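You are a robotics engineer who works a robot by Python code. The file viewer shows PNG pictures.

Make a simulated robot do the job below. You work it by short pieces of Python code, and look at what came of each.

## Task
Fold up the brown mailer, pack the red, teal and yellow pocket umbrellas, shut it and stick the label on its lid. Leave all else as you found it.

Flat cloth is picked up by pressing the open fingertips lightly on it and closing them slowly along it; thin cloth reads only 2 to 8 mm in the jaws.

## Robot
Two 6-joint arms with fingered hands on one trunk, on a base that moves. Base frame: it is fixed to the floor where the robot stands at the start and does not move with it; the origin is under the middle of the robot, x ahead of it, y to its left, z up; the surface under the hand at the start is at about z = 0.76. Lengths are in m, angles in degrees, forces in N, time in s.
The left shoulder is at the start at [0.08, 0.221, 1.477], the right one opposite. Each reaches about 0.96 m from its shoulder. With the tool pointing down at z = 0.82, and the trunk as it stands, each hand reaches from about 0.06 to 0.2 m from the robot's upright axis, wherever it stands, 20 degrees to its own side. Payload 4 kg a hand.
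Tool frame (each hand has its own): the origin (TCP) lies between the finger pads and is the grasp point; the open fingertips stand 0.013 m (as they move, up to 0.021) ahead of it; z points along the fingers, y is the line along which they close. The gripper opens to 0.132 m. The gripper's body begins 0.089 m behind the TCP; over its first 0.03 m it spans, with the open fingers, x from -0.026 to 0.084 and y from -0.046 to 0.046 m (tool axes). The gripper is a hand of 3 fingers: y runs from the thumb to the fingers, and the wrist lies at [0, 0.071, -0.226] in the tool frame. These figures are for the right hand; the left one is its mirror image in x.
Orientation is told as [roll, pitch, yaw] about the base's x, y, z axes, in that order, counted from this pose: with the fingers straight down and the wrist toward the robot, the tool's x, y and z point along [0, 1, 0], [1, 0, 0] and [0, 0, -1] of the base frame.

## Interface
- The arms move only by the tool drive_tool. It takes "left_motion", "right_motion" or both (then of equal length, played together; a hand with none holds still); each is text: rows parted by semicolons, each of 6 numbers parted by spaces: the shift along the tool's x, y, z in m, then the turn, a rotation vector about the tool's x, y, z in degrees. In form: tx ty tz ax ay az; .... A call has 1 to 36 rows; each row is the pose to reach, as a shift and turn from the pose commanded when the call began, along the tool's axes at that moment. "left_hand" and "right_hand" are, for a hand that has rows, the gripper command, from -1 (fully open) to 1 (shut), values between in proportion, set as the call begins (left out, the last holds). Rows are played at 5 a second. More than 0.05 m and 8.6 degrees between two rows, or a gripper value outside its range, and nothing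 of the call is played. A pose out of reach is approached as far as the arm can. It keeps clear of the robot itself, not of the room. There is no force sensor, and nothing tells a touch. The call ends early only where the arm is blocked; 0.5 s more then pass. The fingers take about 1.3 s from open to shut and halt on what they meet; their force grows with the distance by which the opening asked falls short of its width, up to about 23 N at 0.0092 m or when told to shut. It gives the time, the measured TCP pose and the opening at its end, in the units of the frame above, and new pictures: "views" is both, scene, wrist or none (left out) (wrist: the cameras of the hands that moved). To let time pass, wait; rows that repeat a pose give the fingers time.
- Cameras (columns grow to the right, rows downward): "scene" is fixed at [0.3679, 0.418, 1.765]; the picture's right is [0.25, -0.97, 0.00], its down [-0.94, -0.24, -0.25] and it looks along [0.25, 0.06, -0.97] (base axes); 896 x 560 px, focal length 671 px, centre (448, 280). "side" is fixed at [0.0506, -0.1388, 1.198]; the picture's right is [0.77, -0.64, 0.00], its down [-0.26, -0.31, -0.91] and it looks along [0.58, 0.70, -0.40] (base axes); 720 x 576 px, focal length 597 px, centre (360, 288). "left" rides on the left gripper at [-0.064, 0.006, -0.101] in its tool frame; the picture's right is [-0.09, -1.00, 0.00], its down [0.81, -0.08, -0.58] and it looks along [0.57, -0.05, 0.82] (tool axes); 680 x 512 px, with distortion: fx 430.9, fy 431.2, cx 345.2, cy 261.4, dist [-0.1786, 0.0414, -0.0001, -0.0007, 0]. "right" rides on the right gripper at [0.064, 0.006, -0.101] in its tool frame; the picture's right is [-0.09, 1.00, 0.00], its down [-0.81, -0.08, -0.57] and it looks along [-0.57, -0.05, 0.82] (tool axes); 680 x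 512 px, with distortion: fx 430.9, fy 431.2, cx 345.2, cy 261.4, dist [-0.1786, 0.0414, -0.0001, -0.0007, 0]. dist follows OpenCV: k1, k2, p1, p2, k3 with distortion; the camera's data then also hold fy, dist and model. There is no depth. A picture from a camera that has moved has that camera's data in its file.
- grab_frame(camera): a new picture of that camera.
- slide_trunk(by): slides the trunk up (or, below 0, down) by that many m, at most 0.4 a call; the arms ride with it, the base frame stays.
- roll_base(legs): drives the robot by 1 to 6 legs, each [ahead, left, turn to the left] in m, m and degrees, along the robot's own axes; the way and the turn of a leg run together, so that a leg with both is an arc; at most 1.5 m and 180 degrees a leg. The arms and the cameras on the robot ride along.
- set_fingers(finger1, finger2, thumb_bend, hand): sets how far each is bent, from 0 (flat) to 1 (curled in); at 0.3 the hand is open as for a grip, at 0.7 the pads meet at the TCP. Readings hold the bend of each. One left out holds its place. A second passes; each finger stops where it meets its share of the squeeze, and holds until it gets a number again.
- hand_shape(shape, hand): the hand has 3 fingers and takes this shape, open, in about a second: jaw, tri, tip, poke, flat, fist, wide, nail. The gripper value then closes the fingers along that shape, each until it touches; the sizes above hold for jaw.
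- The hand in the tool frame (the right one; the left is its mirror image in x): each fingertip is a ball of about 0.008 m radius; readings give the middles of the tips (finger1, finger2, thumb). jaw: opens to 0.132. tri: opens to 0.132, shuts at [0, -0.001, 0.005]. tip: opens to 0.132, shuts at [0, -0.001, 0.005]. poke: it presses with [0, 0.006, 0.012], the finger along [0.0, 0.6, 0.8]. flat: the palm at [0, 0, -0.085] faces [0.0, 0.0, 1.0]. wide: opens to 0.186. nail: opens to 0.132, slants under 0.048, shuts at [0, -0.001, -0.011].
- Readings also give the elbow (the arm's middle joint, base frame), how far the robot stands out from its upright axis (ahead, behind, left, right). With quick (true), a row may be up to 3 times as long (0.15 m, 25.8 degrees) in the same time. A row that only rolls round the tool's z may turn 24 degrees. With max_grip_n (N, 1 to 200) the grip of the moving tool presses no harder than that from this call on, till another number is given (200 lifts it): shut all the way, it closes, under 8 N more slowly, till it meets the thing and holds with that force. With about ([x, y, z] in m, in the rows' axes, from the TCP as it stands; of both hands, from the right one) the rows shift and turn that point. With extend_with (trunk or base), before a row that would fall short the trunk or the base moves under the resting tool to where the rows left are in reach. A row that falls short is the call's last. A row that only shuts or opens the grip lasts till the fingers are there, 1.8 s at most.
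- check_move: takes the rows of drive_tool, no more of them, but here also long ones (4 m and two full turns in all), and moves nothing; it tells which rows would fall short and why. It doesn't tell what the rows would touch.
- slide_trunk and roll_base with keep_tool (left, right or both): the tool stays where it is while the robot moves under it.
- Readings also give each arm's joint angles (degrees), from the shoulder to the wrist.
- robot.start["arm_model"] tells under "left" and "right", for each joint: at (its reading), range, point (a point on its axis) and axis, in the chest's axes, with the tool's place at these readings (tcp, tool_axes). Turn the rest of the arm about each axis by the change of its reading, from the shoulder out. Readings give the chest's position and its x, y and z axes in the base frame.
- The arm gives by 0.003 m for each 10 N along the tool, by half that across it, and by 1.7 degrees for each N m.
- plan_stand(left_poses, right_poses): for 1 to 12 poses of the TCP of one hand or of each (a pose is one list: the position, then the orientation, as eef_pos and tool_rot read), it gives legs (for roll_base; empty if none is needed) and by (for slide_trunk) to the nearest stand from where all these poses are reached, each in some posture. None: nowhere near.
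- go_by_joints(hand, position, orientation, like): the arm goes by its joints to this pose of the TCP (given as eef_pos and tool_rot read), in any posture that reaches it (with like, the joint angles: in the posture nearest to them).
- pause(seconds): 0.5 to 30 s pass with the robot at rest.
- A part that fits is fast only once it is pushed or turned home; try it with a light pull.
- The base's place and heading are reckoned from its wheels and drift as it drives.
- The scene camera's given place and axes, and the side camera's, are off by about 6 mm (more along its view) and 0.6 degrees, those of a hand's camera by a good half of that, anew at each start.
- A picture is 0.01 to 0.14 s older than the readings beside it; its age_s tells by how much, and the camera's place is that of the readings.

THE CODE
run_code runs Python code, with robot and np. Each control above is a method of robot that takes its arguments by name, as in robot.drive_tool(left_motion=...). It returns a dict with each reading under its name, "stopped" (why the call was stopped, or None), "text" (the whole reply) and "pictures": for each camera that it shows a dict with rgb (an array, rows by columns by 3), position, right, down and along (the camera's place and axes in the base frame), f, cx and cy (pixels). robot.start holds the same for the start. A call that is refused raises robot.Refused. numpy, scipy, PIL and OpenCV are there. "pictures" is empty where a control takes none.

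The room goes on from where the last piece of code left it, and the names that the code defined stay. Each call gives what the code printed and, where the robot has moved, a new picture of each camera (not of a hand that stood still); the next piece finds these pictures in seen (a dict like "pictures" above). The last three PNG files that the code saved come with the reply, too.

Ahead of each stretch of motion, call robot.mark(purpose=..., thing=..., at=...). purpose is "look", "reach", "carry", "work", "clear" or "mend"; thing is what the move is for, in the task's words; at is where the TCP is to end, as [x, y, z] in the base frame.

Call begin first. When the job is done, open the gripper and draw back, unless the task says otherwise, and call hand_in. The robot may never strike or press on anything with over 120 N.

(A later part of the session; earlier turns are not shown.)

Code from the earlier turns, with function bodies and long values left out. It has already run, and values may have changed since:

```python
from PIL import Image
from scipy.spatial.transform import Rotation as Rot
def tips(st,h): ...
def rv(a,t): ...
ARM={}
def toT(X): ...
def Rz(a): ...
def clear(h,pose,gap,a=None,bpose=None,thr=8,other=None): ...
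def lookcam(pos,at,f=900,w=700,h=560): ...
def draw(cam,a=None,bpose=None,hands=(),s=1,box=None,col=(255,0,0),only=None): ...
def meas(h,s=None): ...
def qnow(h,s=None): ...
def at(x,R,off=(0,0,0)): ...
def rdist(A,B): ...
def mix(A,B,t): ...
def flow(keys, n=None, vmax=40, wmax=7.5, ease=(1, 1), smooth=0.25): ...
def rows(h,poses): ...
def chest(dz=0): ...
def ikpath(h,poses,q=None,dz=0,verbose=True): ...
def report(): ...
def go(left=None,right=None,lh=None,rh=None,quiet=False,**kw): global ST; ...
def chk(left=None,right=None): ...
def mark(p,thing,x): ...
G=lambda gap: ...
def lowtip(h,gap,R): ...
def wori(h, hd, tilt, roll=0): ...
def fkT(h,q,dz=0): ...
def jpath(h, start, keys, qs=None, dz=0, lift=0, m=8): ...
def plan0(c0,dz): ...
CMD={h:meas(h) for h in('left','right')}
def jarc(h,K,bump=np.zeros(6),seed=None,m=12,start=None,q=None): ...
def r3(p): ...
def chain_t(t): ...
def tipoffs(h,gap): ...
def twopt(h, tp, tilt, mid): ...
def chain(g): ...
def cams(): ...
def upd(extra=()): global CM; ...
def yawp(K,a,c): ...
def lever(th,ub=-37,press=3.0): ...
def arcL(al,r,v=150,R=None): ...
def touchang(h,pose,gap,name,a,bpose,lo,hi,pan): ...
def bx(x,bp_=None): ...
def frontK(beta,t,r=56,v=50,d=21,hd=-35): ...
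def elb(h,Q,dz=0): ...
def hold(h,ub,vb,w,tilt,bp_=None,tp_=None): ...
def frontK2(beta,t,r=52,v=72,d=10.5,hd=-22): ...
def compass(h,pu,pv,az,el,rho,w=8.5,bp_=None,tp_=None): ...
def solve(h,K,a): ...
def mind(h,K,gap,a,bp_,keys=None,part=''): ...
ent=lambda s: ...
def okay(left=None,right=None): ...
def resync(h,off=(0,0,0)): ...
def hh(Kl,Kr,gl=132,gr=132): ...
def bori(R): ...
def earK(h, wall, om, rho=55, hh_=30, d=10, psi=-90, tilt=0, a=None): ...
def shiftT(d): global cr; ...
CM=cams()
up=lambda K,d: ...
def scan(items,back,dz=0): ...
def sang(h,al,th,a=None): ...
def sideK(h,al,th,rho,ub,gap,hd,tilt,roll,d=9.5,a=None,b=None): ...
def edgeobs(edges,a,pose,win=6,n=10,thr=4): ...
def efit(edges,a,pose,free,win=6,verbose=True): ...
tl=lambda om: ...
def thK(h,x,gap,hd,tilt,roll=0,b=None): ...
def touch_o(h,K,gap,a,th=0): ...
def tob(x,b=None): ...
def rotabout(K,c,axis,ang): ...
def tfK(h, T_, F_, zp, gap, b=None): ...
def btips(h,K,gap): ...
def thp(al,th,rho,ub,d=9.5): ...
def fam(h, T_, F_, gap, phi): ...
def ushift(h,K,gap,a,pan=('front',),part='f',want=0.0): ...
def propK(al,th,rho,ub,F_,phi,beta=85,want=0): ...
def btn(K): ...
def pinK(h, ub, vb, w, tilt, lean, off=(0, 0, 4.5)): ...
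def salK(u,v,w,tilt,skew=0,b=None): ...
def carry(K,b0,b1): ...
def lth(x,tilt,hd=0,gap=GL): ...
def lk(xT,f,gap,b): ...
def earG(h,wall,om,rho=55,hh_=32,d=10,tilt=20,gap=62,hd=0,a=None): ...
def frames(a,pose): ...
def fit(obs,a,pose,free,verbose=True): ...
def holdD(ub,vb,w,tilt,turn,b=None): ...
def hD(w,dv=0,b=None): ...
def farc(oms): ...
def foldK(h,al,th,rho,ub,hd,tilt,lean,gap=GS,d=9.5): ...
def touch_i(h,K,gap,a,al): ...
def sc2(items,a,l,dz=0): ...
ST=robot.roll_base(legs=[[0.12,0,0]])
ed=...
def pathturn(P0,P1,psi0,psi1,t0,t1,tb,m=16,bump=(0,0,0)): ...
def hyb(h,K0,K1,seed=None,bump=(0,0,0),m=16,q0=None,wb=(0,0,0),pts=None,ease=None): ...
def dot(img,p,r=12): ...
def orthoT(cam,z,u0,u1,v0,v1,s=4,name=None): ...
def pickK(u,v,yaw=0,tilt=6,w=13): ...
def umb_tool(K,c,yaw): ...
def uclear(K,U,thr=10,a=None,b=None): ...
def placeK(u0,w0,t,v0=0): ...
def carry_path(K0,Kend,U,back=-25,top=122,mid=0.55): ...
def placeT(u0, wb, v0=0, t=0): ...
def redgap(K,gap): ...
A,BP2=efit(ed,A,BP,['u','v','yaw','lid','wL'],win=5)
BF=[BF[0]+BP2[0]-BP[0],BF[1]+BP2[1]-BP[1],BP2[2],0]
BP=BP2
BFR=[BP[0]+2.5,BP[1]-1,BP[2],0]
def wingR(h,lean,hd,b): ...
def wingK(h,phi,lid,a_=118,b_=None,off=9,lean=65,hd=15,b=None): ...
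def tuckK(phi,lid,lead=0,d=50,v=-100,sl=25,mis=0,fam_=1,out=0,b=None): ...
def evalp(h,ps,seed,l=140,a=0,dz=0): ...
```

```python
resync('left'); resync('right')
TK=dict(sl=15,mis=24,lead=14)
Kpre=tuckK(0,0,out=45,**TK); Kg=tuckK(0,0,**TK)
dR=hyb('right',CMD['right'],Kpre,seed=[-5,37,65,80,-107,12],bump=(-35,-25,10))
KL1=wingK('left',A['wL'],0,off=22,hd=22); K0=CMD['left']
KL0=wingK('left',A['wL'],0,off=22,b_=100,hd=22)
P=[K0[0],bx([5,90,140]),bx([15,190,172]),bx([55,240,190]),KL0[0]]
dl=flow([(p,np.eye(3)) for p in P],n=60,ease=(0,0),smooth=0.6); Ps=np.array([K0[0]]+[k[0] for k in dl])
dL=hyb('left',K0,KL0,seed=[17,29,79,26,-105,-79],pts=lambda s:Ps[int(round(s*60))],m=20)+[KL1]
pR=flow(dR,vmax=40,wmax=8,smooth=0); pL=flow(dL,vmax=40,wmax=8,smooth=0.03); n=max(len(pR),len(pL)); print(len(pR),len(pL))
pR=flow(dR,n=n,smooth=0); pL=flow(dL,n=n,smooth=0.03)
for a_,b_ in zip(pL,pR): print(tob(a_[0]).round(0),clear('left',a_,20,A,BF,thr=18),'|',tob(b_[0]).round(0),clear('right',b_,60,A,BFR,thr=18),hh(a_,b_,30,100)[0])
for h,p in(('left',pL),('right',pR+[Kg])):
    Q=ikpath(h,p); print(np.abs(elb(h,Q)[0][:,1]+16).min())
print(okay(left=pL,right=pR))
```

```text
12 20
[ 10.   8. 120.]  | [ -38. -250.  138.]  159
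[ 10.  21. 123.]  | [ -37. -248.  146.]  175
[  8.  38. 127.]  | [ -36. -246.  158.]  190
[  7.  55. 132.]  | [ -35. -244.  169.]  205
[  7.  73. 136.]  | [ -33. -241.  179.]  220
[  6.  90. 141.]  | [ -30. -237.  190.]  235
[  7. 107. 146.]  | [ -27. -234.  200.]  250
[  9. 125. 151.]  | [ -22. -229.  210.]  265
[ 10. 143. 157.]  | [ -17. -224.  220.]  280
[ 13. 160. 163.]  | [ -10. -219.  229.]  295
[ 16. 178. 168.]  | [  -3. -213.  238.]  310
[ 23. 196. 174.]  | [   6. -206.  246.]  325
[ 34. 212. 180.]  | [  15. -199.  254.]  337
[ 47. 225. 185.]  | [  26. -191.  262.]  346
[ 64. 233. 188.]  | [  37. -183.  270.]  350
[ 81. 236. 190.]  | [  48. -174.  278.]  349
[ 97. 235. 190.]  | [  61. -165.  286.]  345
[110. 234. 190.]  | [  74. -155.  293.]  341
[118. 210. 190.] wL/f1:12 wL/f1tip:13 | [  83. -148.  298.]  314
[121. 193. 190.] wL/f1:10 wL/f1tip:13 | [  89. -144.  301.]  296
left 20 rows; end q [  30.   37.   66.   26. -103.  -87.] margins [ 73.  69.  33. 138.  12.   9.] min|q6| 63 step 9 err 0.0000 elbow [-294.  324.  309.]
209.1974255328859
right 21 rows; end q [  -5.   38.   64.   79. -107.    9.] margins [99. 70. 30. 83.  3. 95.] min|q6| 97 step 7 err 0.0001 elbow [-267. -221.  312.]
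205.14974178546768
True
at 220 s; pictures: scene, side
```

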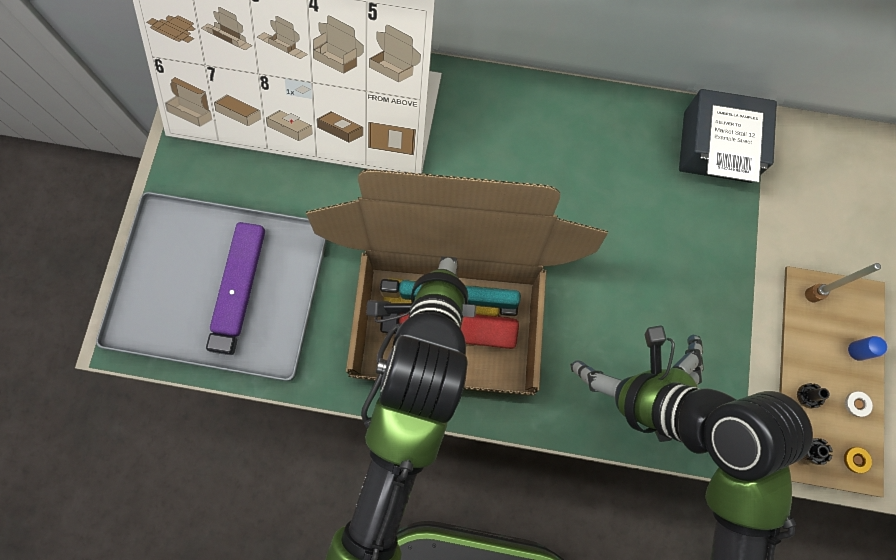

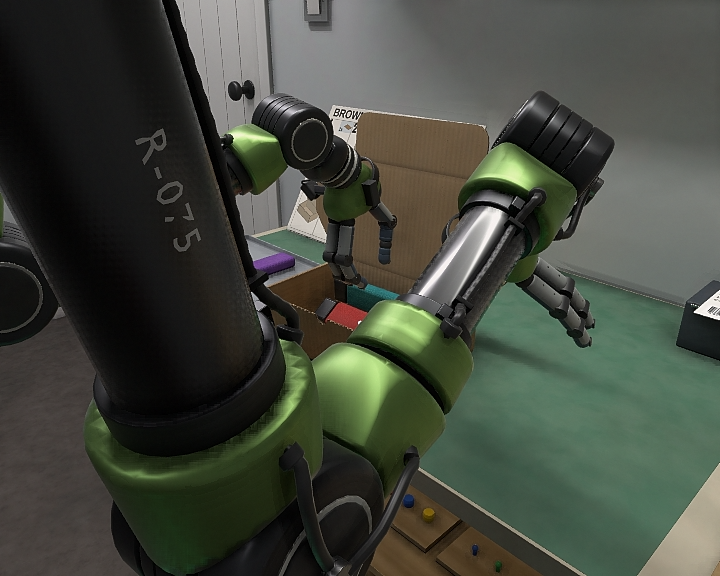

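```python
mark('reach','tuck and left wing of the lid',Kg[0])
go(left=pL,right=pR,lh=1,rh=G(40),max_grip_n=15)
```

```text
left tcp [ 80.6 330.5 189.3] off [-1.7 -1.  -0.3] rot off 0.5 gap 0.2 q [  30.   36.   69.   26. -104.  -86.] tips [[72.8, 320.5, 189.6], [93.5, 331.5, 191.2], [81.2, 329.9, 186.5]]
right tcp [ 73.5  -6.  302.2] off [-0.9  1.3  0.7] rot off 0.4 gap 39.2 q [  -1.   34.   73.   81. -112.   14.] tips [[101.0, -7.2, 316.4], [102.0, -13.5, 293.6], [49.2, 7.6, 297.3]]
t 225.4 stopped None chest z 1.3468
at 225 s; pictures: scene, right, left, side
```

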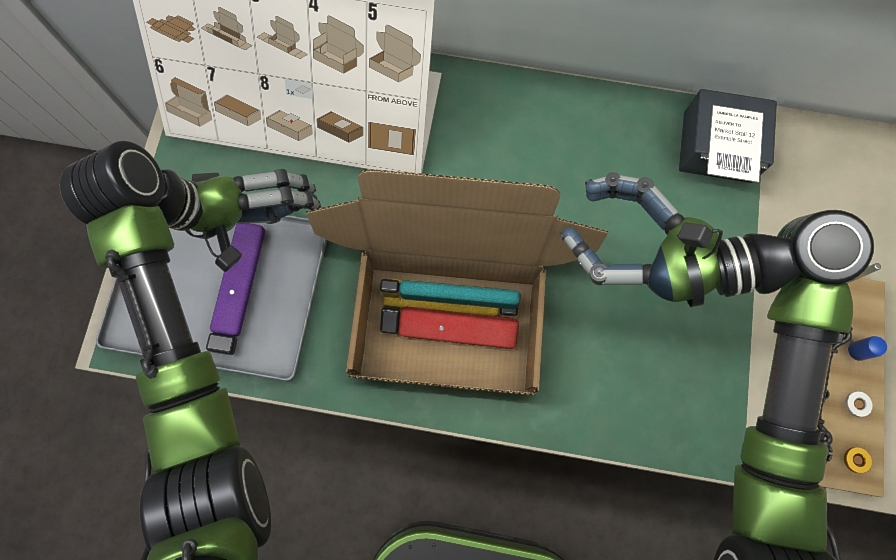

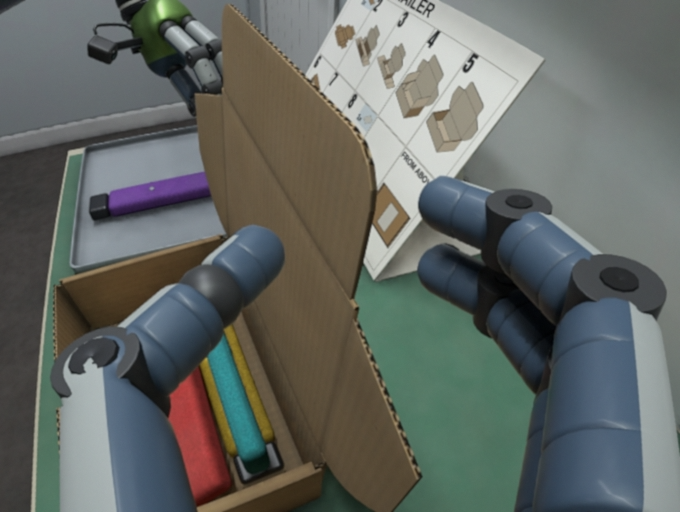

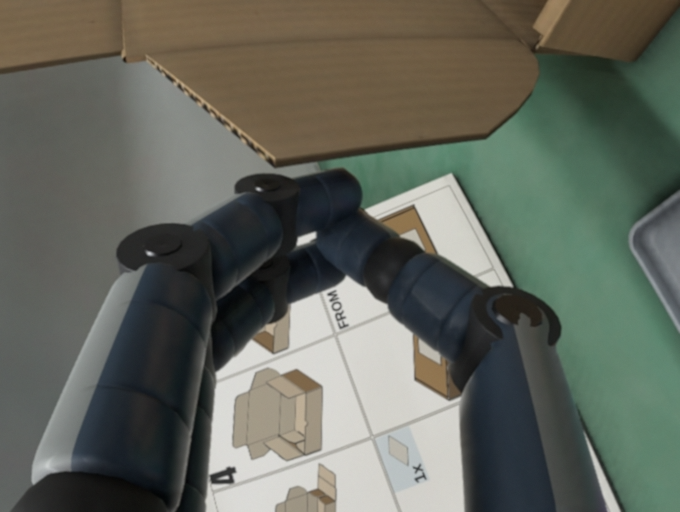

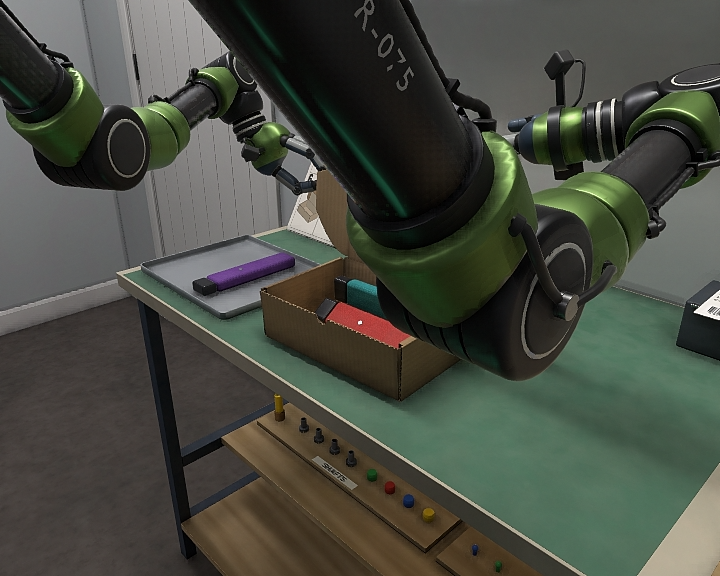

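```python
upd()
edR=[('right','tuck',(330,-116),(385,-115)),('right','tuck',(402,-95),(402,95)),('right','wR',(298.5,-189.7),(322,-119.5)),('right','wR',(270,-189.7),(298,-189.7)),('right','lid',(328,-110),(328,110)),('right','lid',(170,-119.5),(320,-119.5)),('right','tuck',(330,116),(385,115)),('right','front',(-162.7,60),(-162.7,125))]
A2,BFR2=efit(edR,A,BFR,['u','v','lid'],win=14)
edL=[('left','wL',(236,189.7),(298,189.7)),('left','wL',(298.5,189.7),(322,119.5)),('left','wL',(205,173),(236,189.7)),('left','wL',(179,151),(205,173)),('left','tuck',(330,116),(380,115)),('left','lid',(170,119.5),(320,119.5))]
A3,BF2=efit(edL,A,BF,['u','v','wL'],win=14)
Image.fromarray(draw(CM['right'],A2,BFR2,s=1.6,only=('front','back','lid','tuck','wR','wL','rR','rL'))).save('a.png')
Image.fromarray(draw(CM['left'],A3,BF2,s=1.6,only=('back','lid','tuck','wL','oL'))).save('b.png'); print(BF,BFR)
```

```text
{'u': -29.9, 'v': 127.5, 'lid': -2.3} n 62 rms 1.34
{'u': -23.8, 'v': 130.5, 'wL': 9.3} n 47 rms 0.71
[-24.44478269076405, 130.32517078816522, 4.154512865919327, 0] [-25.035583021488737, 129.4971276048886, 4.154512865919327, 0]
at 225 s; pictures: a.png, b.png
```

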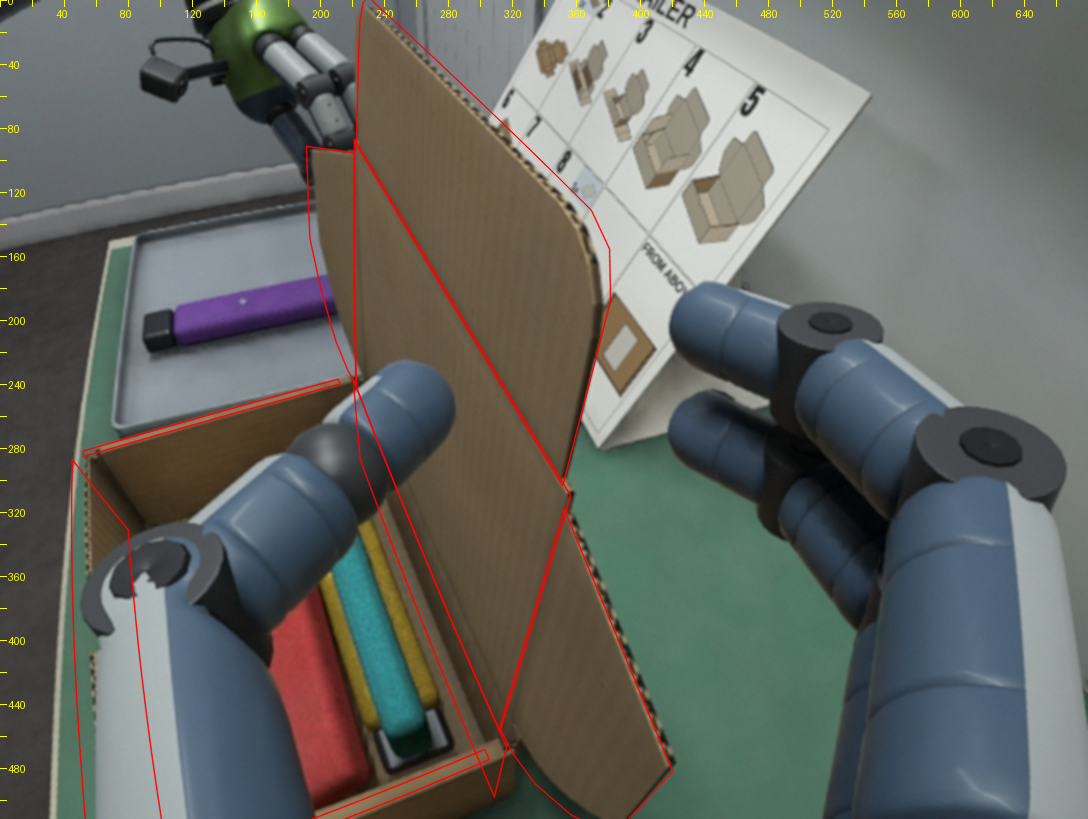

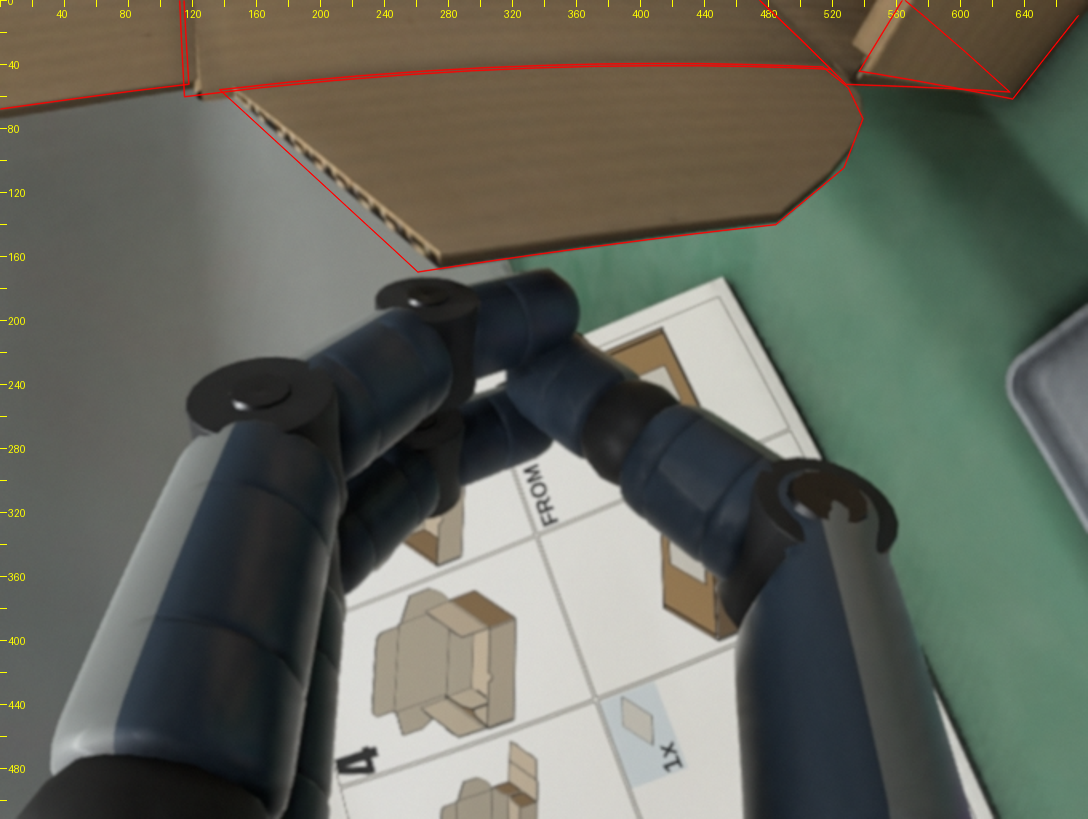

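```python
BFR=[-24.0,128,4.15,0]; BF=[-23.8,130.5,4.15,0]; A['wL']=9.5; A['lid']=0.0
print(ST['left_fingertips'])
Kg=tuckK(0,0,d=48,**TK); Kg=(Kg[0]+[1,0,0],Kg[1])
go(right=flow([CMD['right'],Kg],n=3),quiet=True)
go(right=[Kg,Kg],rh=1,max_grip_n=12)
```

```text
[[-0.0115, 0.0025, 0.0048], [0.0119, 0.0038, 0.0036], [0.0003, -0.0022, 0.0019]]
left tcp [ 80.9 330.5 189. ] off [-1.4 -1.  -0.6] rot off 0.4 gap 0.2 q [  30.   36.   69.   26. -104.  -86.] tips [[73.0, 320.5, 189.3], [93.8, 331.4, 190.9], [81.5, 329.9, 186.2]]
right tcp [ 92.2  33.8 291.9] off [-0.5  1.6  1.2] rot off 0.3 gap 3.6 q [  -5.   37.   66.   79. -108.   10.] tips [[100.3, 38.9, 303.5], [99.1, 33.2, 280.4], [84.6, 39.9, 289.4]]
t 229.1 stopped None chest z 1.3468
at 229 s; pictures: scene, right, side
```

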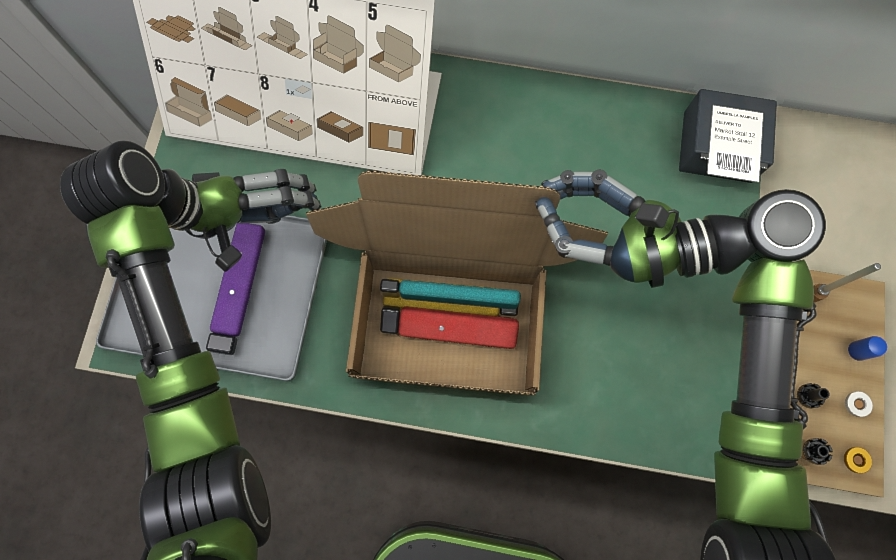

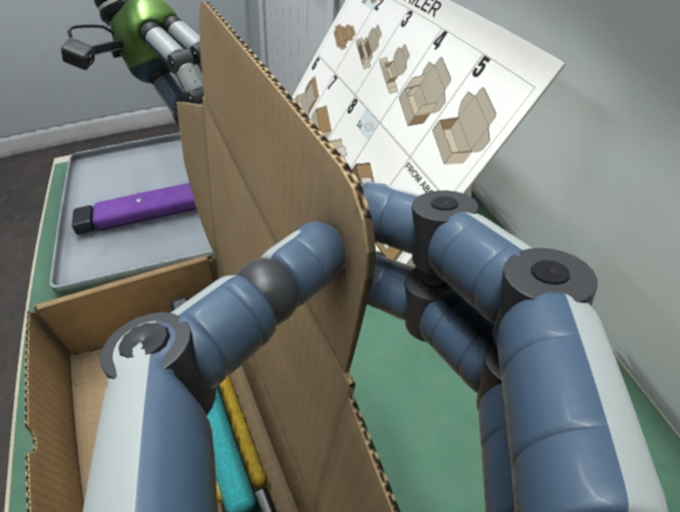

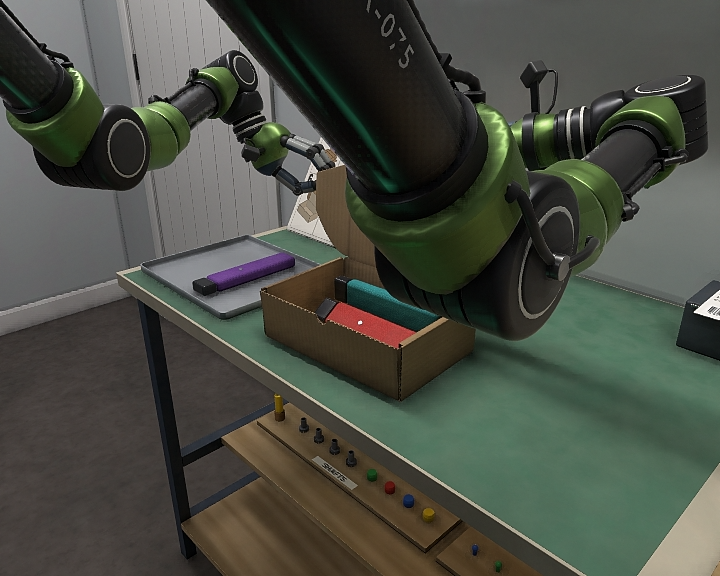

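```python
def tk(p,lid=None):
    K=tuckK(p,7*np.sin(np.pi*min(1,p/104)**0.6) if lid is None else lid,d=48,sl=15,mis=24-12*p/104,lead=14-8*p/104); return (K[0]+[1,0,0],K[1])
ph=[2,6,12,19,26,33,40,46,50]; ph2=[54,61,68,75,82,89,96,101,104]
ps=[tk(p) for p in ph+ph2]
print([round(rdist(a[1],b[1]),1) for a,b in zip([CMD['right']]+ps,ps)])
Q=ikpath('right',ps); print(np.abs(elb('right',Q)[0][:,1]+16).round(0))
print([' '.join(x for x in clear('right',K,2,dict(A,tuck=p),BFR,thr=12).split() if not x.startswith('tuck')) for K,p in zip(ps,ph+ph2)])
steps=[rdist(a[1],b[1]) for a,b in zip([CMD['right']]+ps,ps)]
if max(steps)<8.55 and okay(right=ps):
    mark('work','tuck of the lid',ps[-1][0]); go(right=ps[:len(ph)])
```

```text
[np.float64(3.9), np.float64(5.4), np.float64(7.1), np.float64(7.5), np.float64(7.0), np.float64(6.7), np.float64(6.4), np.float64(5.3), np.float64(3.5), np.float64(3.4), np.float64(5.9), np.float64(5.8), np.float64(5.7), np.float64(5.6), np.float64(5.6), np.float64(5.6), np.float64(4.0), np.float64(2.4)]
right 18 rows; end q [ -5.  22.  72.  63. -74. -90.] margins [102.  88.  66.  86.   8.  82.] min|q6| 74 step 7 err 0.0000 elbow [-347. -227.  252.]
[206. 206. 207. 208. 209. 210. 210. 210. 211. 211. 211. 211. 211. 211.
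 211. 211. 211. 211.]
['', '', '', '', '', '', '', '', '', '', '', '', '', '', '', '', '', '']
left tcp [ 81.6 330.3 189.1] off [-0.7 -1.2 -0.5] rot off 0.4 gap 0.2 q [  30.   36.   69.   26. -104.  -86.] tips [[73.7, 320.4, 189.4], [94.5, 331.2, 191.0], [82.2, 329.7, 186.3]]
right tcp [ 31.7  27.3 279.5] off [-1.7 -0.4  7.5] rot off 0.6 gap 3.9 q [ -4.  23.  82.  66. -97. -41.] tips [[28.9, 30.8, 296.3], [45.0, 27.7, 277.1], [28.9, 31.5, 273.9]]
t 231.4 stopped None chest z 1.3471
at 231 s; pictures: scene, right, side
```

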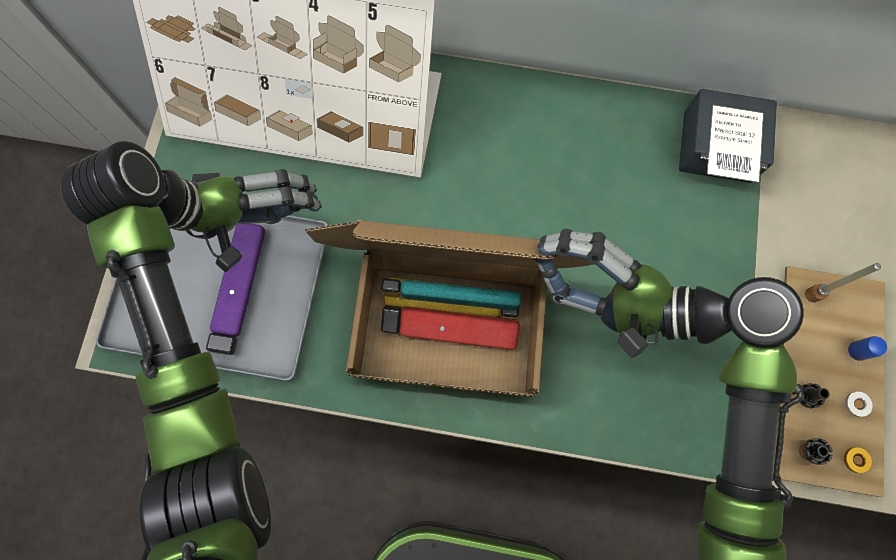

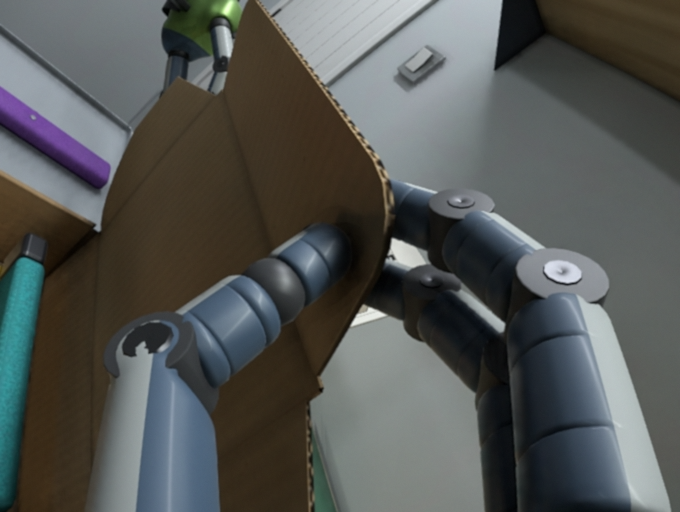

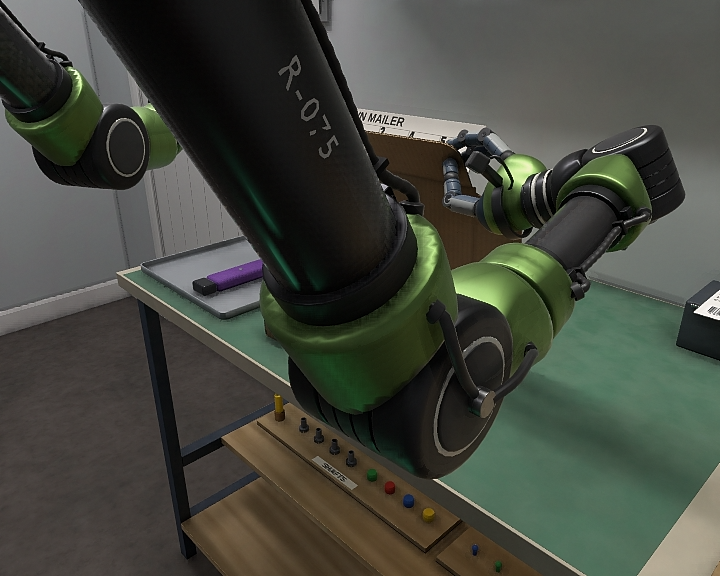

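```python
upd()
obs=[('right','tuck',(328,-116),(318,375)),('right','tuck',(328,116),(226,88)),('right','wR',(322,-119.5),(309,400)),('right','wL',(298.5,189.7),(177,78)),('right','lid',(163.5,120.5),(101,231)),('right','tuck',(402,-100),(381,165)),('scene','wL',(298.5,189.7),(307,231)),('scene','tuck',(402,100),(363,222))]
A2,B2=fit(obs,dict(A,tuck=25,lid=10),BFR,['lid','tuck','back'])
Image.fromarray(draw(CM['right'],A2,B2,s=1.6,only=('front','back','lid','tuck','wR','wL'))).save('a.png')
Image.fromarray(draw(CM['scene'],A2,BP,s=3,box=(290,180,660,420),only=('front','back','lid','tuck','wR','wL'))).save('b.png')
R,t=frames(A2,B2)['tuck']; print([((x-t)@R-[328,0,0]).round(1) for x in toT(tips(ST,'right'))]); print(ST['right_fingertips'],ST['right_bend'])
```

```text
{'lid': 9.2, 'tuck': 30.4, 'back': 85.5} res [ 6.   6.2  2.2  4.7  6.8  7.5  3.4 15.1]
[array([  62.5, -100.7,   -5.3]), array([  37.7, -105. ,   -7.2]), array([  44.1, -100.1,    7.5])]
[[0.0119, 0.0116, 0.005], [-0.0122, 0.0042, 0.004], [0.0001, -0.0072, 0.0022]] [0.67, 0.72, 0.69]
at 231 s; pictures: a.png, b.png
```

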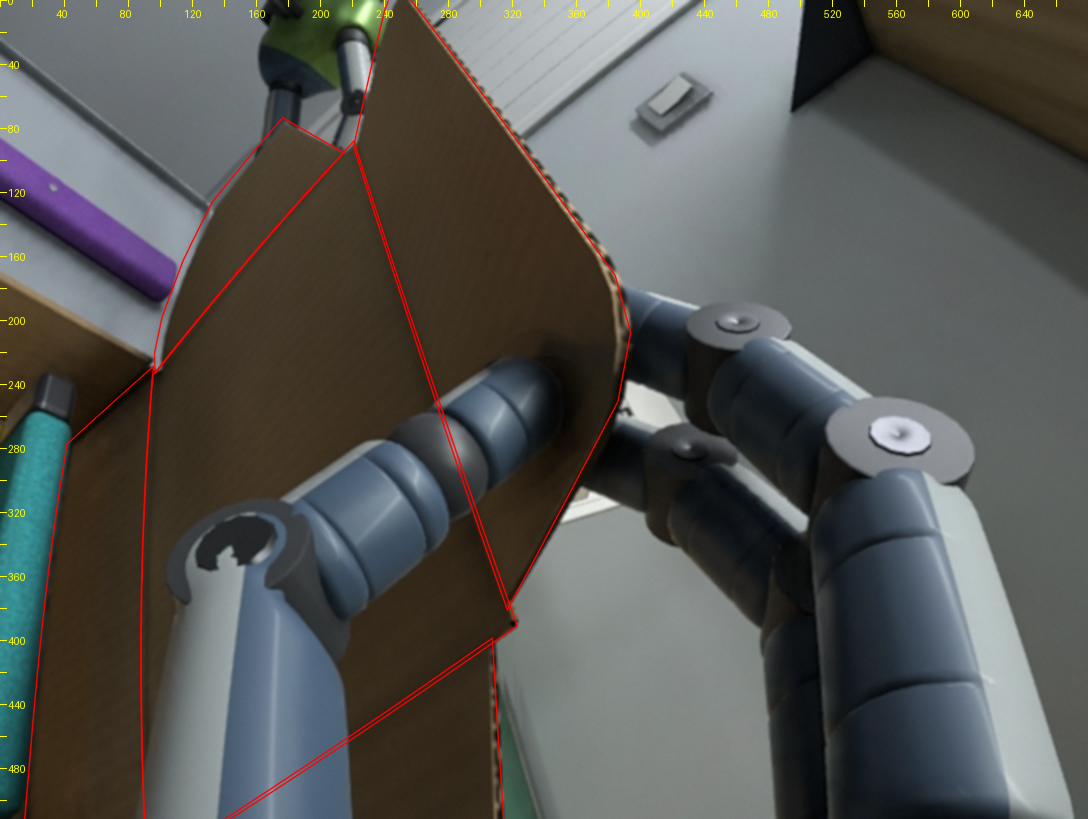

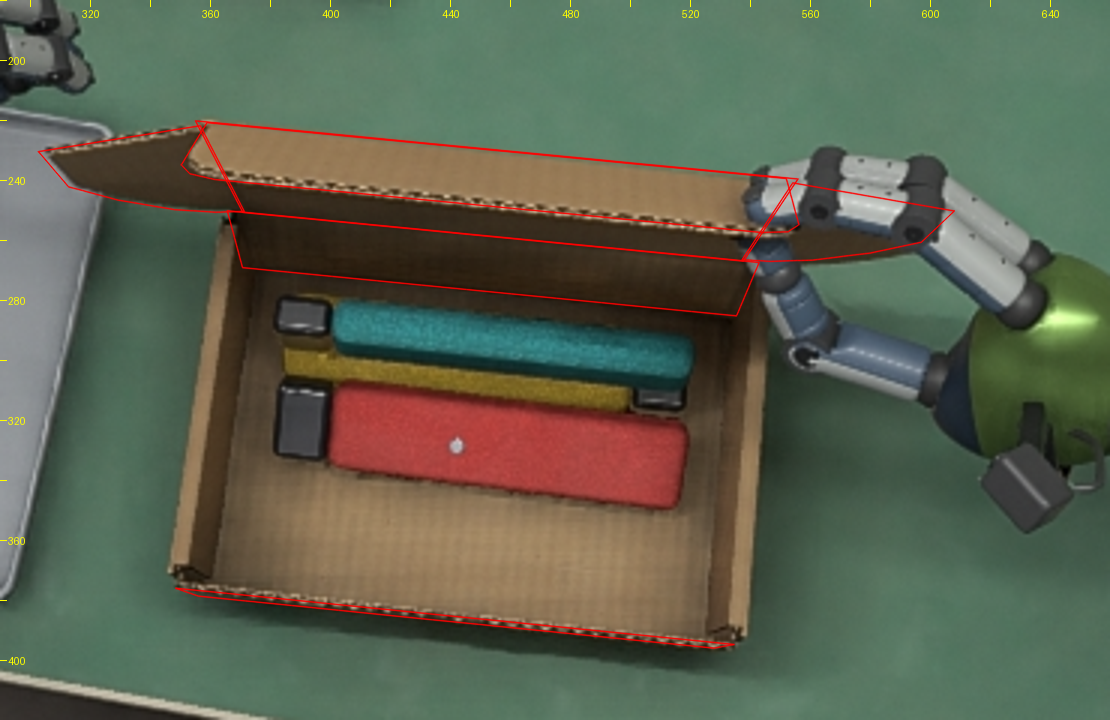

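```python
r=robot.grab_frame(camera='right'); 
print([k for k in r.keys()][:8])
if 'right_eef_pos' in r: 
    p,R=meas('right',r); print(p.round(1),(p-CMD['right'][0]).round(1),Rot.from_matrix(R@CMD['right'][1].T).as_rotvec(degrees=True).round(2))
print(CMD['right'][0], tk(50)[0], tk(30,9)[0], ST['text'][:300])
```

```text
['stopped', 'text', 'taken', 'pictures']
[ 33.41057318  27.69082036 272.03869582] [ 33.41057318  27.69082036 272.03869582] [ 36.02285586  27.93861852 281.81665473] time: 231.4
left_eef_pos: [0.6439, 0.661, 0.9509]
left_tool_rot: [-0.7, -64.8, -58.9]
left_finger_gap: 0.0002
left_shape: jaw
left_bend: [0.72, 0.72, 0.7]
left_fingertips: [[-0.0115, 0.0025, 0.0048], [0.0119, 0.0038, 0.0036], [0.0003, -0.0022, 0.0019]]
left_joint angles: [29.6, 35.6, 0.0, 68.9, 25.7
at 232 s; pictures: none, as the robot has not moved
```

```python
go(right=[tk(p) for p in (53,59,66,73,80,87,93,98,101)])
```

```text
left tcp [ 81.8 330.5 189.1] off [-0.5 -1.  -0.5] rot off 0.4 gap 0.2 q [  30.   36.   69.   26. -104.  -86.] tips [[73.9, 320.6, 189.4], [94.7, 331.4, 191.0], [82.4, 329.9, 186.3]]
right tcp [ 38.9  28.  240.4] off [-1.9 -0.1  4.8] rot off 0.4 gap 3.2 q [ -5.  22.  75.  63. -76. -86.] tips [[26.3, 32.2, 247.1], [49.9, 29.4, 247.5], [41.3, 32.4, 232.2]]
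t 234.2 stopped None chest z 1.3453
at 234 s; pictures: scene, right, side
```

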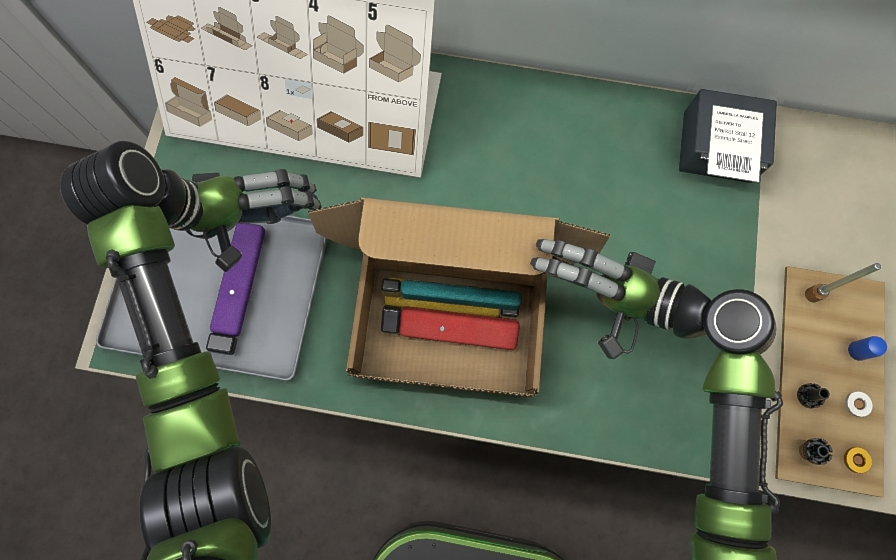

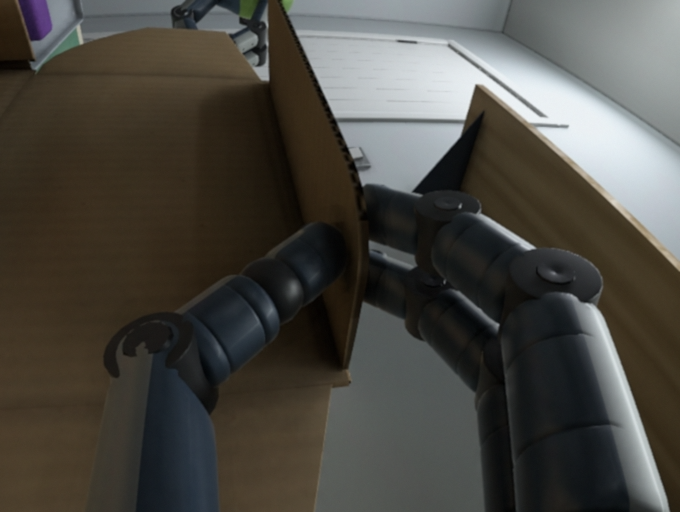

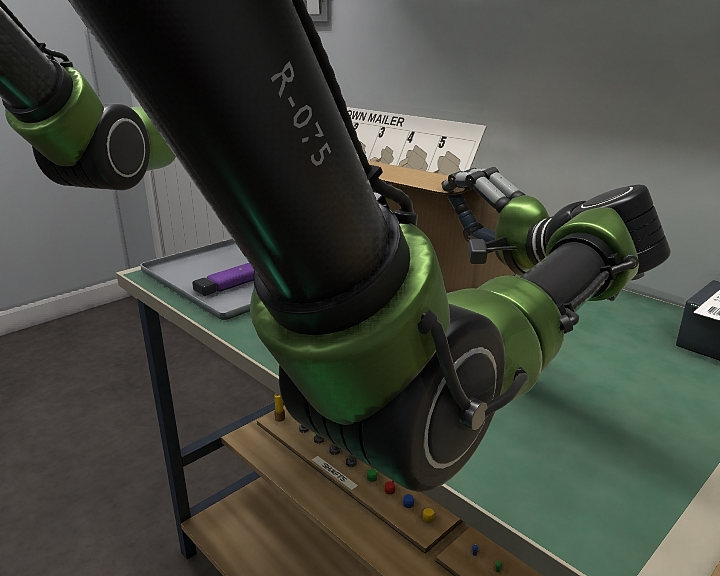

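```python
upd()
ed2=[('scene','tuck',(402,-80),(402,95)),('scene','tuck',(330,116),(385,115)),('scene','wR',(298.5,-189.7),(322,-119.5)),('scene','wL',(236,189.7),(298,189.7)),('scene','wL',(298.5,189.7),(322,119.5)),
    ('scene','front',(-162.7,-125),(-162.7,-30)),('scene','front',(-162.7,30),(-162.7,125)),('scene','lid',(329,-110),(329,110)),('scene','oL',(-80,208.5),(70,208.5))]
A2,BP2=efit(ed2[:-1],dict(A,tuck=95,lid=1),BP,['u','v','yaw','lid','tuck'],win=5)
Image.fromarray(draw(CM['scene'],A2,BP2,s=3,box=(290,160,660,420),only=('front','back','lid','tuck','wR','wL'))).save('b.png')
Image.fromarray(draw(CM['right'],A2,BFR,s=1.6,only=('front','back','lid','tuck','wR','wL'))).save('a.png')
R,t=frames(A2,BFR)['tuck']; print([((x-t)@R-[328,0,0]).round(1) for x in toT(tips(ST,'right'))]); print(BP)
```

```text
{'u': -28.7, 'v': 128.7, 'yaw': 3.4, 'lid': 0.5, 'tuck': 89.0} n 80 rms 0.88
[array([ 61.7, -99.2,   1.1]), array([  38.5, -103.7,   -1.6]), array([  45.4, -100.1,   14.4])]
[-27.535583021488737, 130.4971276048886, 4.154512865919327, 0]
at 234 s; pictures: b.png, a.png
```

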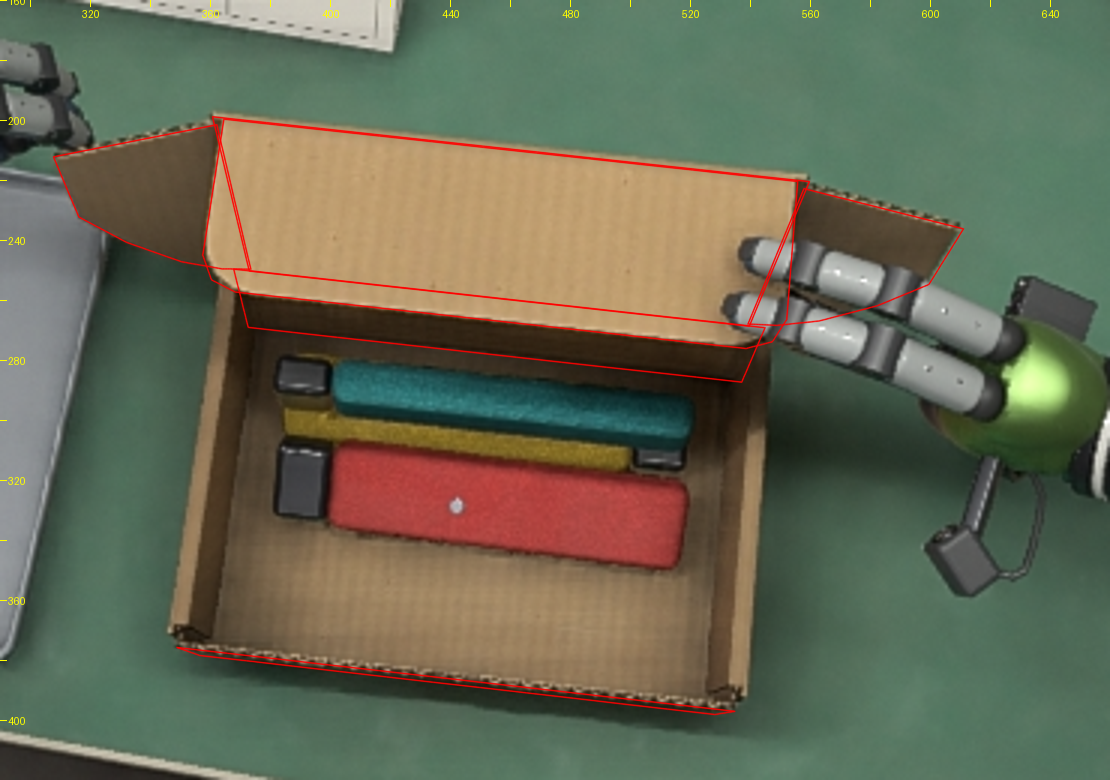

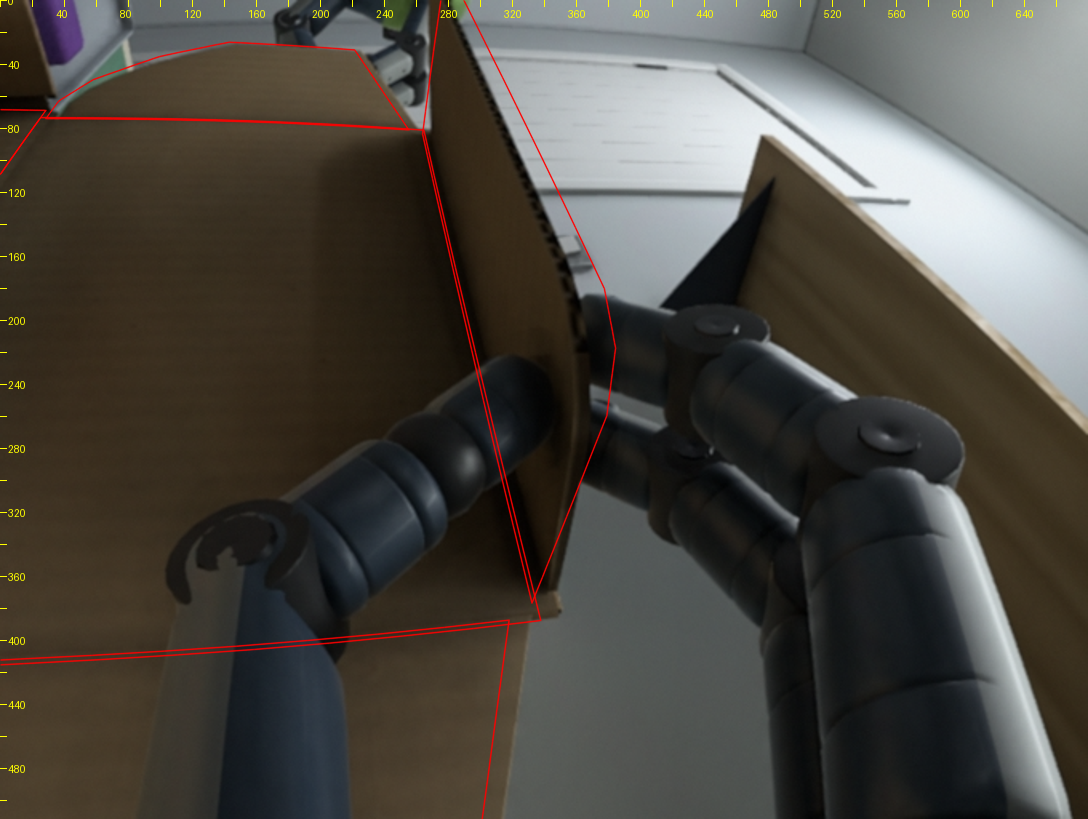

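```python
BF=[-24.5,129,3.5,0]; BFR=[-24.8,127,3.5,0]; A['lid']=0.7
def wingK(h,phi,lid,a_=118,b_=None,off=9,lean=65,hd=22,b=None):
    s=1 if h=='left' else -1; k='wL' if s>0 else 'wR'; b=b or (BF if s>0 else BFR)
    if b_ is None: b_=61-8*np.radians(phi)
    R,t=frames(dict(A,lid=lid,**{k:phi}),b)[k]
    return at(R@[163.5+a_,s*(119.5+b_),-off]+t,wingR(h,lean,hd,b),(-11.5*s,2.5,4.8))
R,t=frames(A,BF)['wL']; print((toT(tips(ST,'left'))[0]-t)@R-[163.5,119.5,0])
phs=[12,22,34,46,58,70,81,90,95,97]
pL=[wingK('left',9.5,0.7,off=17,b_=60)]+[wingK('left',p,0.7) for p in phs]
print([' '.join(x for x in clear('left',K,0,dict(A,wL=p,tuck=100),BF,thr=3).split()) for K,p in zip(pL,[9.5]+phs)])
K0=CMD['right']; c=frames(dict(A,tuck=97),BFR)['tuck']; hinge=c[0]@[328,-100,0]+c[1]
pR=[rotabout(K0,hinge,c[0][:,1],-a) for a in(2,5,8)]; print((pR[-1][0]-K0[0]).round(1))
Q=ikpath('left',pL); Q=ikpath('right',pR)
mark('work','left wing of the lid',pL[-1][0])
go(left=pL,right=pR)
```

```text
[112.25109386  63.18226567 -20.41406664]
['', 'wL/f1:-4 wL/f1tip:-1', 'wL/f1:-3 wL/f1tip:-1', 'wL/f1:-2 wL/f1tip:-2', 'wL/f1tip:-2 wL/f1:-2', 'wL/f1tip:-2 wL/f1:-2', 'wL/f1tip:-3 wL/f1:-2', 'wL/f1tip:-3 wL/f1:-1', 'wL/f1tip:-3 wL/f1:-1', 'wL/f1tip:-3 wL/f1:-1', 'wL/f1tip:-3 wL/f1:-1']
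[ 1.3  0.1 -6.2]
left 11 rows; end q [  26.   25.   89.   27. -111.  -79.] margins [ 77.  88.  58. 137.   4.  86.] min|q6| 104 step 3 err 0.0001 elbow [-345.  282.  259.]
right 3 rows; end q [ -5.  23.  70.  66. -71. -97.] margins [102.  88.  68.  98.  41.  75.] min|q6| 71 step 4 err 0.0000 elbow [-346. -227.  252.]
left tcp [ 28.  263.8 200.5] off [-0.6 -0.6  1.3] rot off 0.6 gap 0.2 q [  26.   24.   90.   27. -112.  -78.] tips [[18.9, 254.5, 199.7], [40.8, 264.6, 202.4], [28.6, 263.2, 197.7]]
right tcp [ 40.3  29.  232.4] off [-1.9  0.8  2.9] rot off 0.5 gap 3.0 q [ -5.  22.  72.  66. -71. -97.] tips [[26.9, 33.2, 237.2], [50.2, 30.3, 241.0], [43.8, 33.4, 224.7]]
t 236.7 stopped None chest z 1.3453
at 237 s; pictures: scene, right, left, side
```

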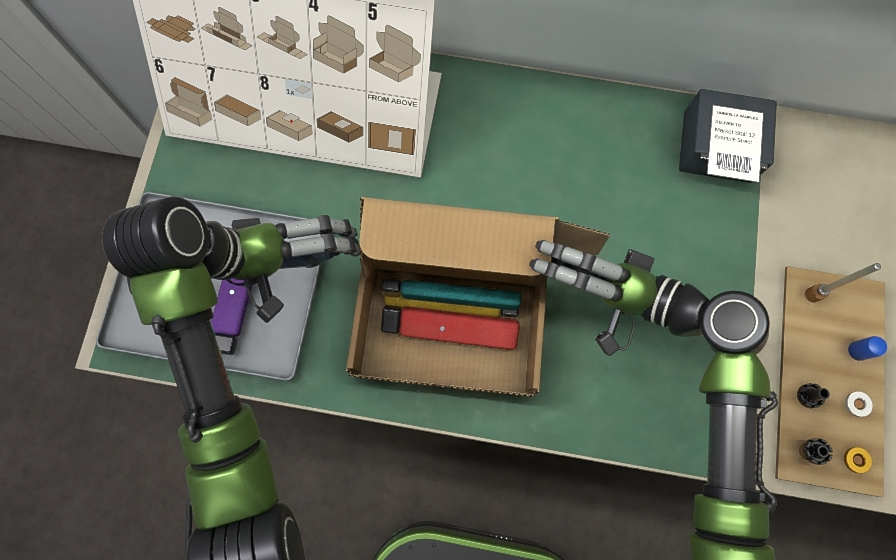

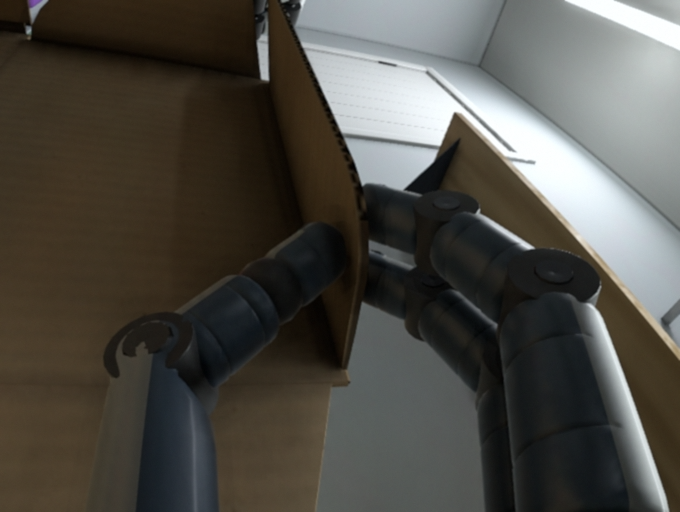

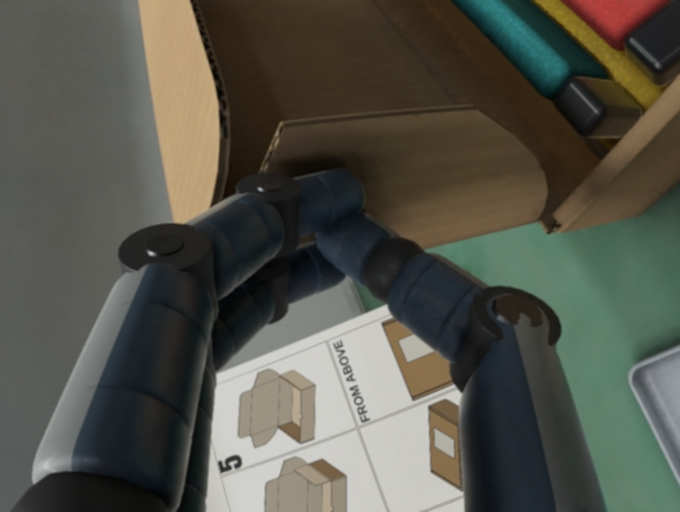

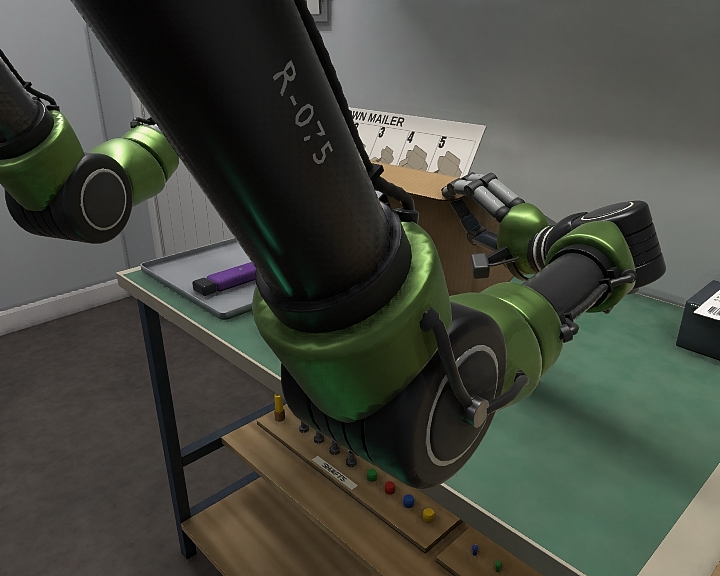

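```python
upd()
edL=[('left','wL',(240,189.7),(295,189.7)),('left','wL',(205,173),(236,189.7)),('left','wL',(179,151),(205,173)),('left','wL',(170,119.5),(235,119.5)),('left','wL',(299,188),(305,170))]
A3,B3=efit(edL,dict(A,wL=100,tuck=105),BF,['v','wL','lid'],win=12)
K0=CMD['right']; ex=Rz(BFR[2])@np.array([1.,0,0]); ev=Rz(BFR[2])@np.array([0,1.,0])
def sh(K,du,dv,dw): return (K[0]+ex*du+ev*dv+[0,0,dw],K[1])
ps=[sh(K0,0,0,5),sh(K0,2,-2,18),sh(K0,4,-10,29),sh(K0,4,-30,33),sh(K0,4,-52,31),sh(K0,4,-62,29)]
print([clear('right',K,40,dict(A,wL=100,tuck=60),BFR,thr=6) for K in ps]); ikpath('right',ps)
mark('clear','tuck of the lid',ps[-1][0])
go(right=ps,rh=G(38))
```

```text
Traceback (most recent call last):
  File "code83", line 19, in efit
    ob=edgeobs(edges,a,pose,w_)
  File "code83", line 3, in edgeobs
    F_=frames(a,pose); out=[]; cache={}
  File "code142", line 4, in frames
    F=_frames0(a,list(pose[:4]))
  File "code14", line 21, in frames
    F['front']=hinge(b,[-85,0,0],[0,1,0],a['front']); F['back']=hinge(b,[85,0,0],[0,-1,0],a['back'])
               ~~~~~^^^^^^^^^^^^^^^^^^^^^^^^^^^^^^^^
TypeError: 'numpy.ndarray' object is not callable
at 237 s; pictures: none, as the robot has not moved
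```

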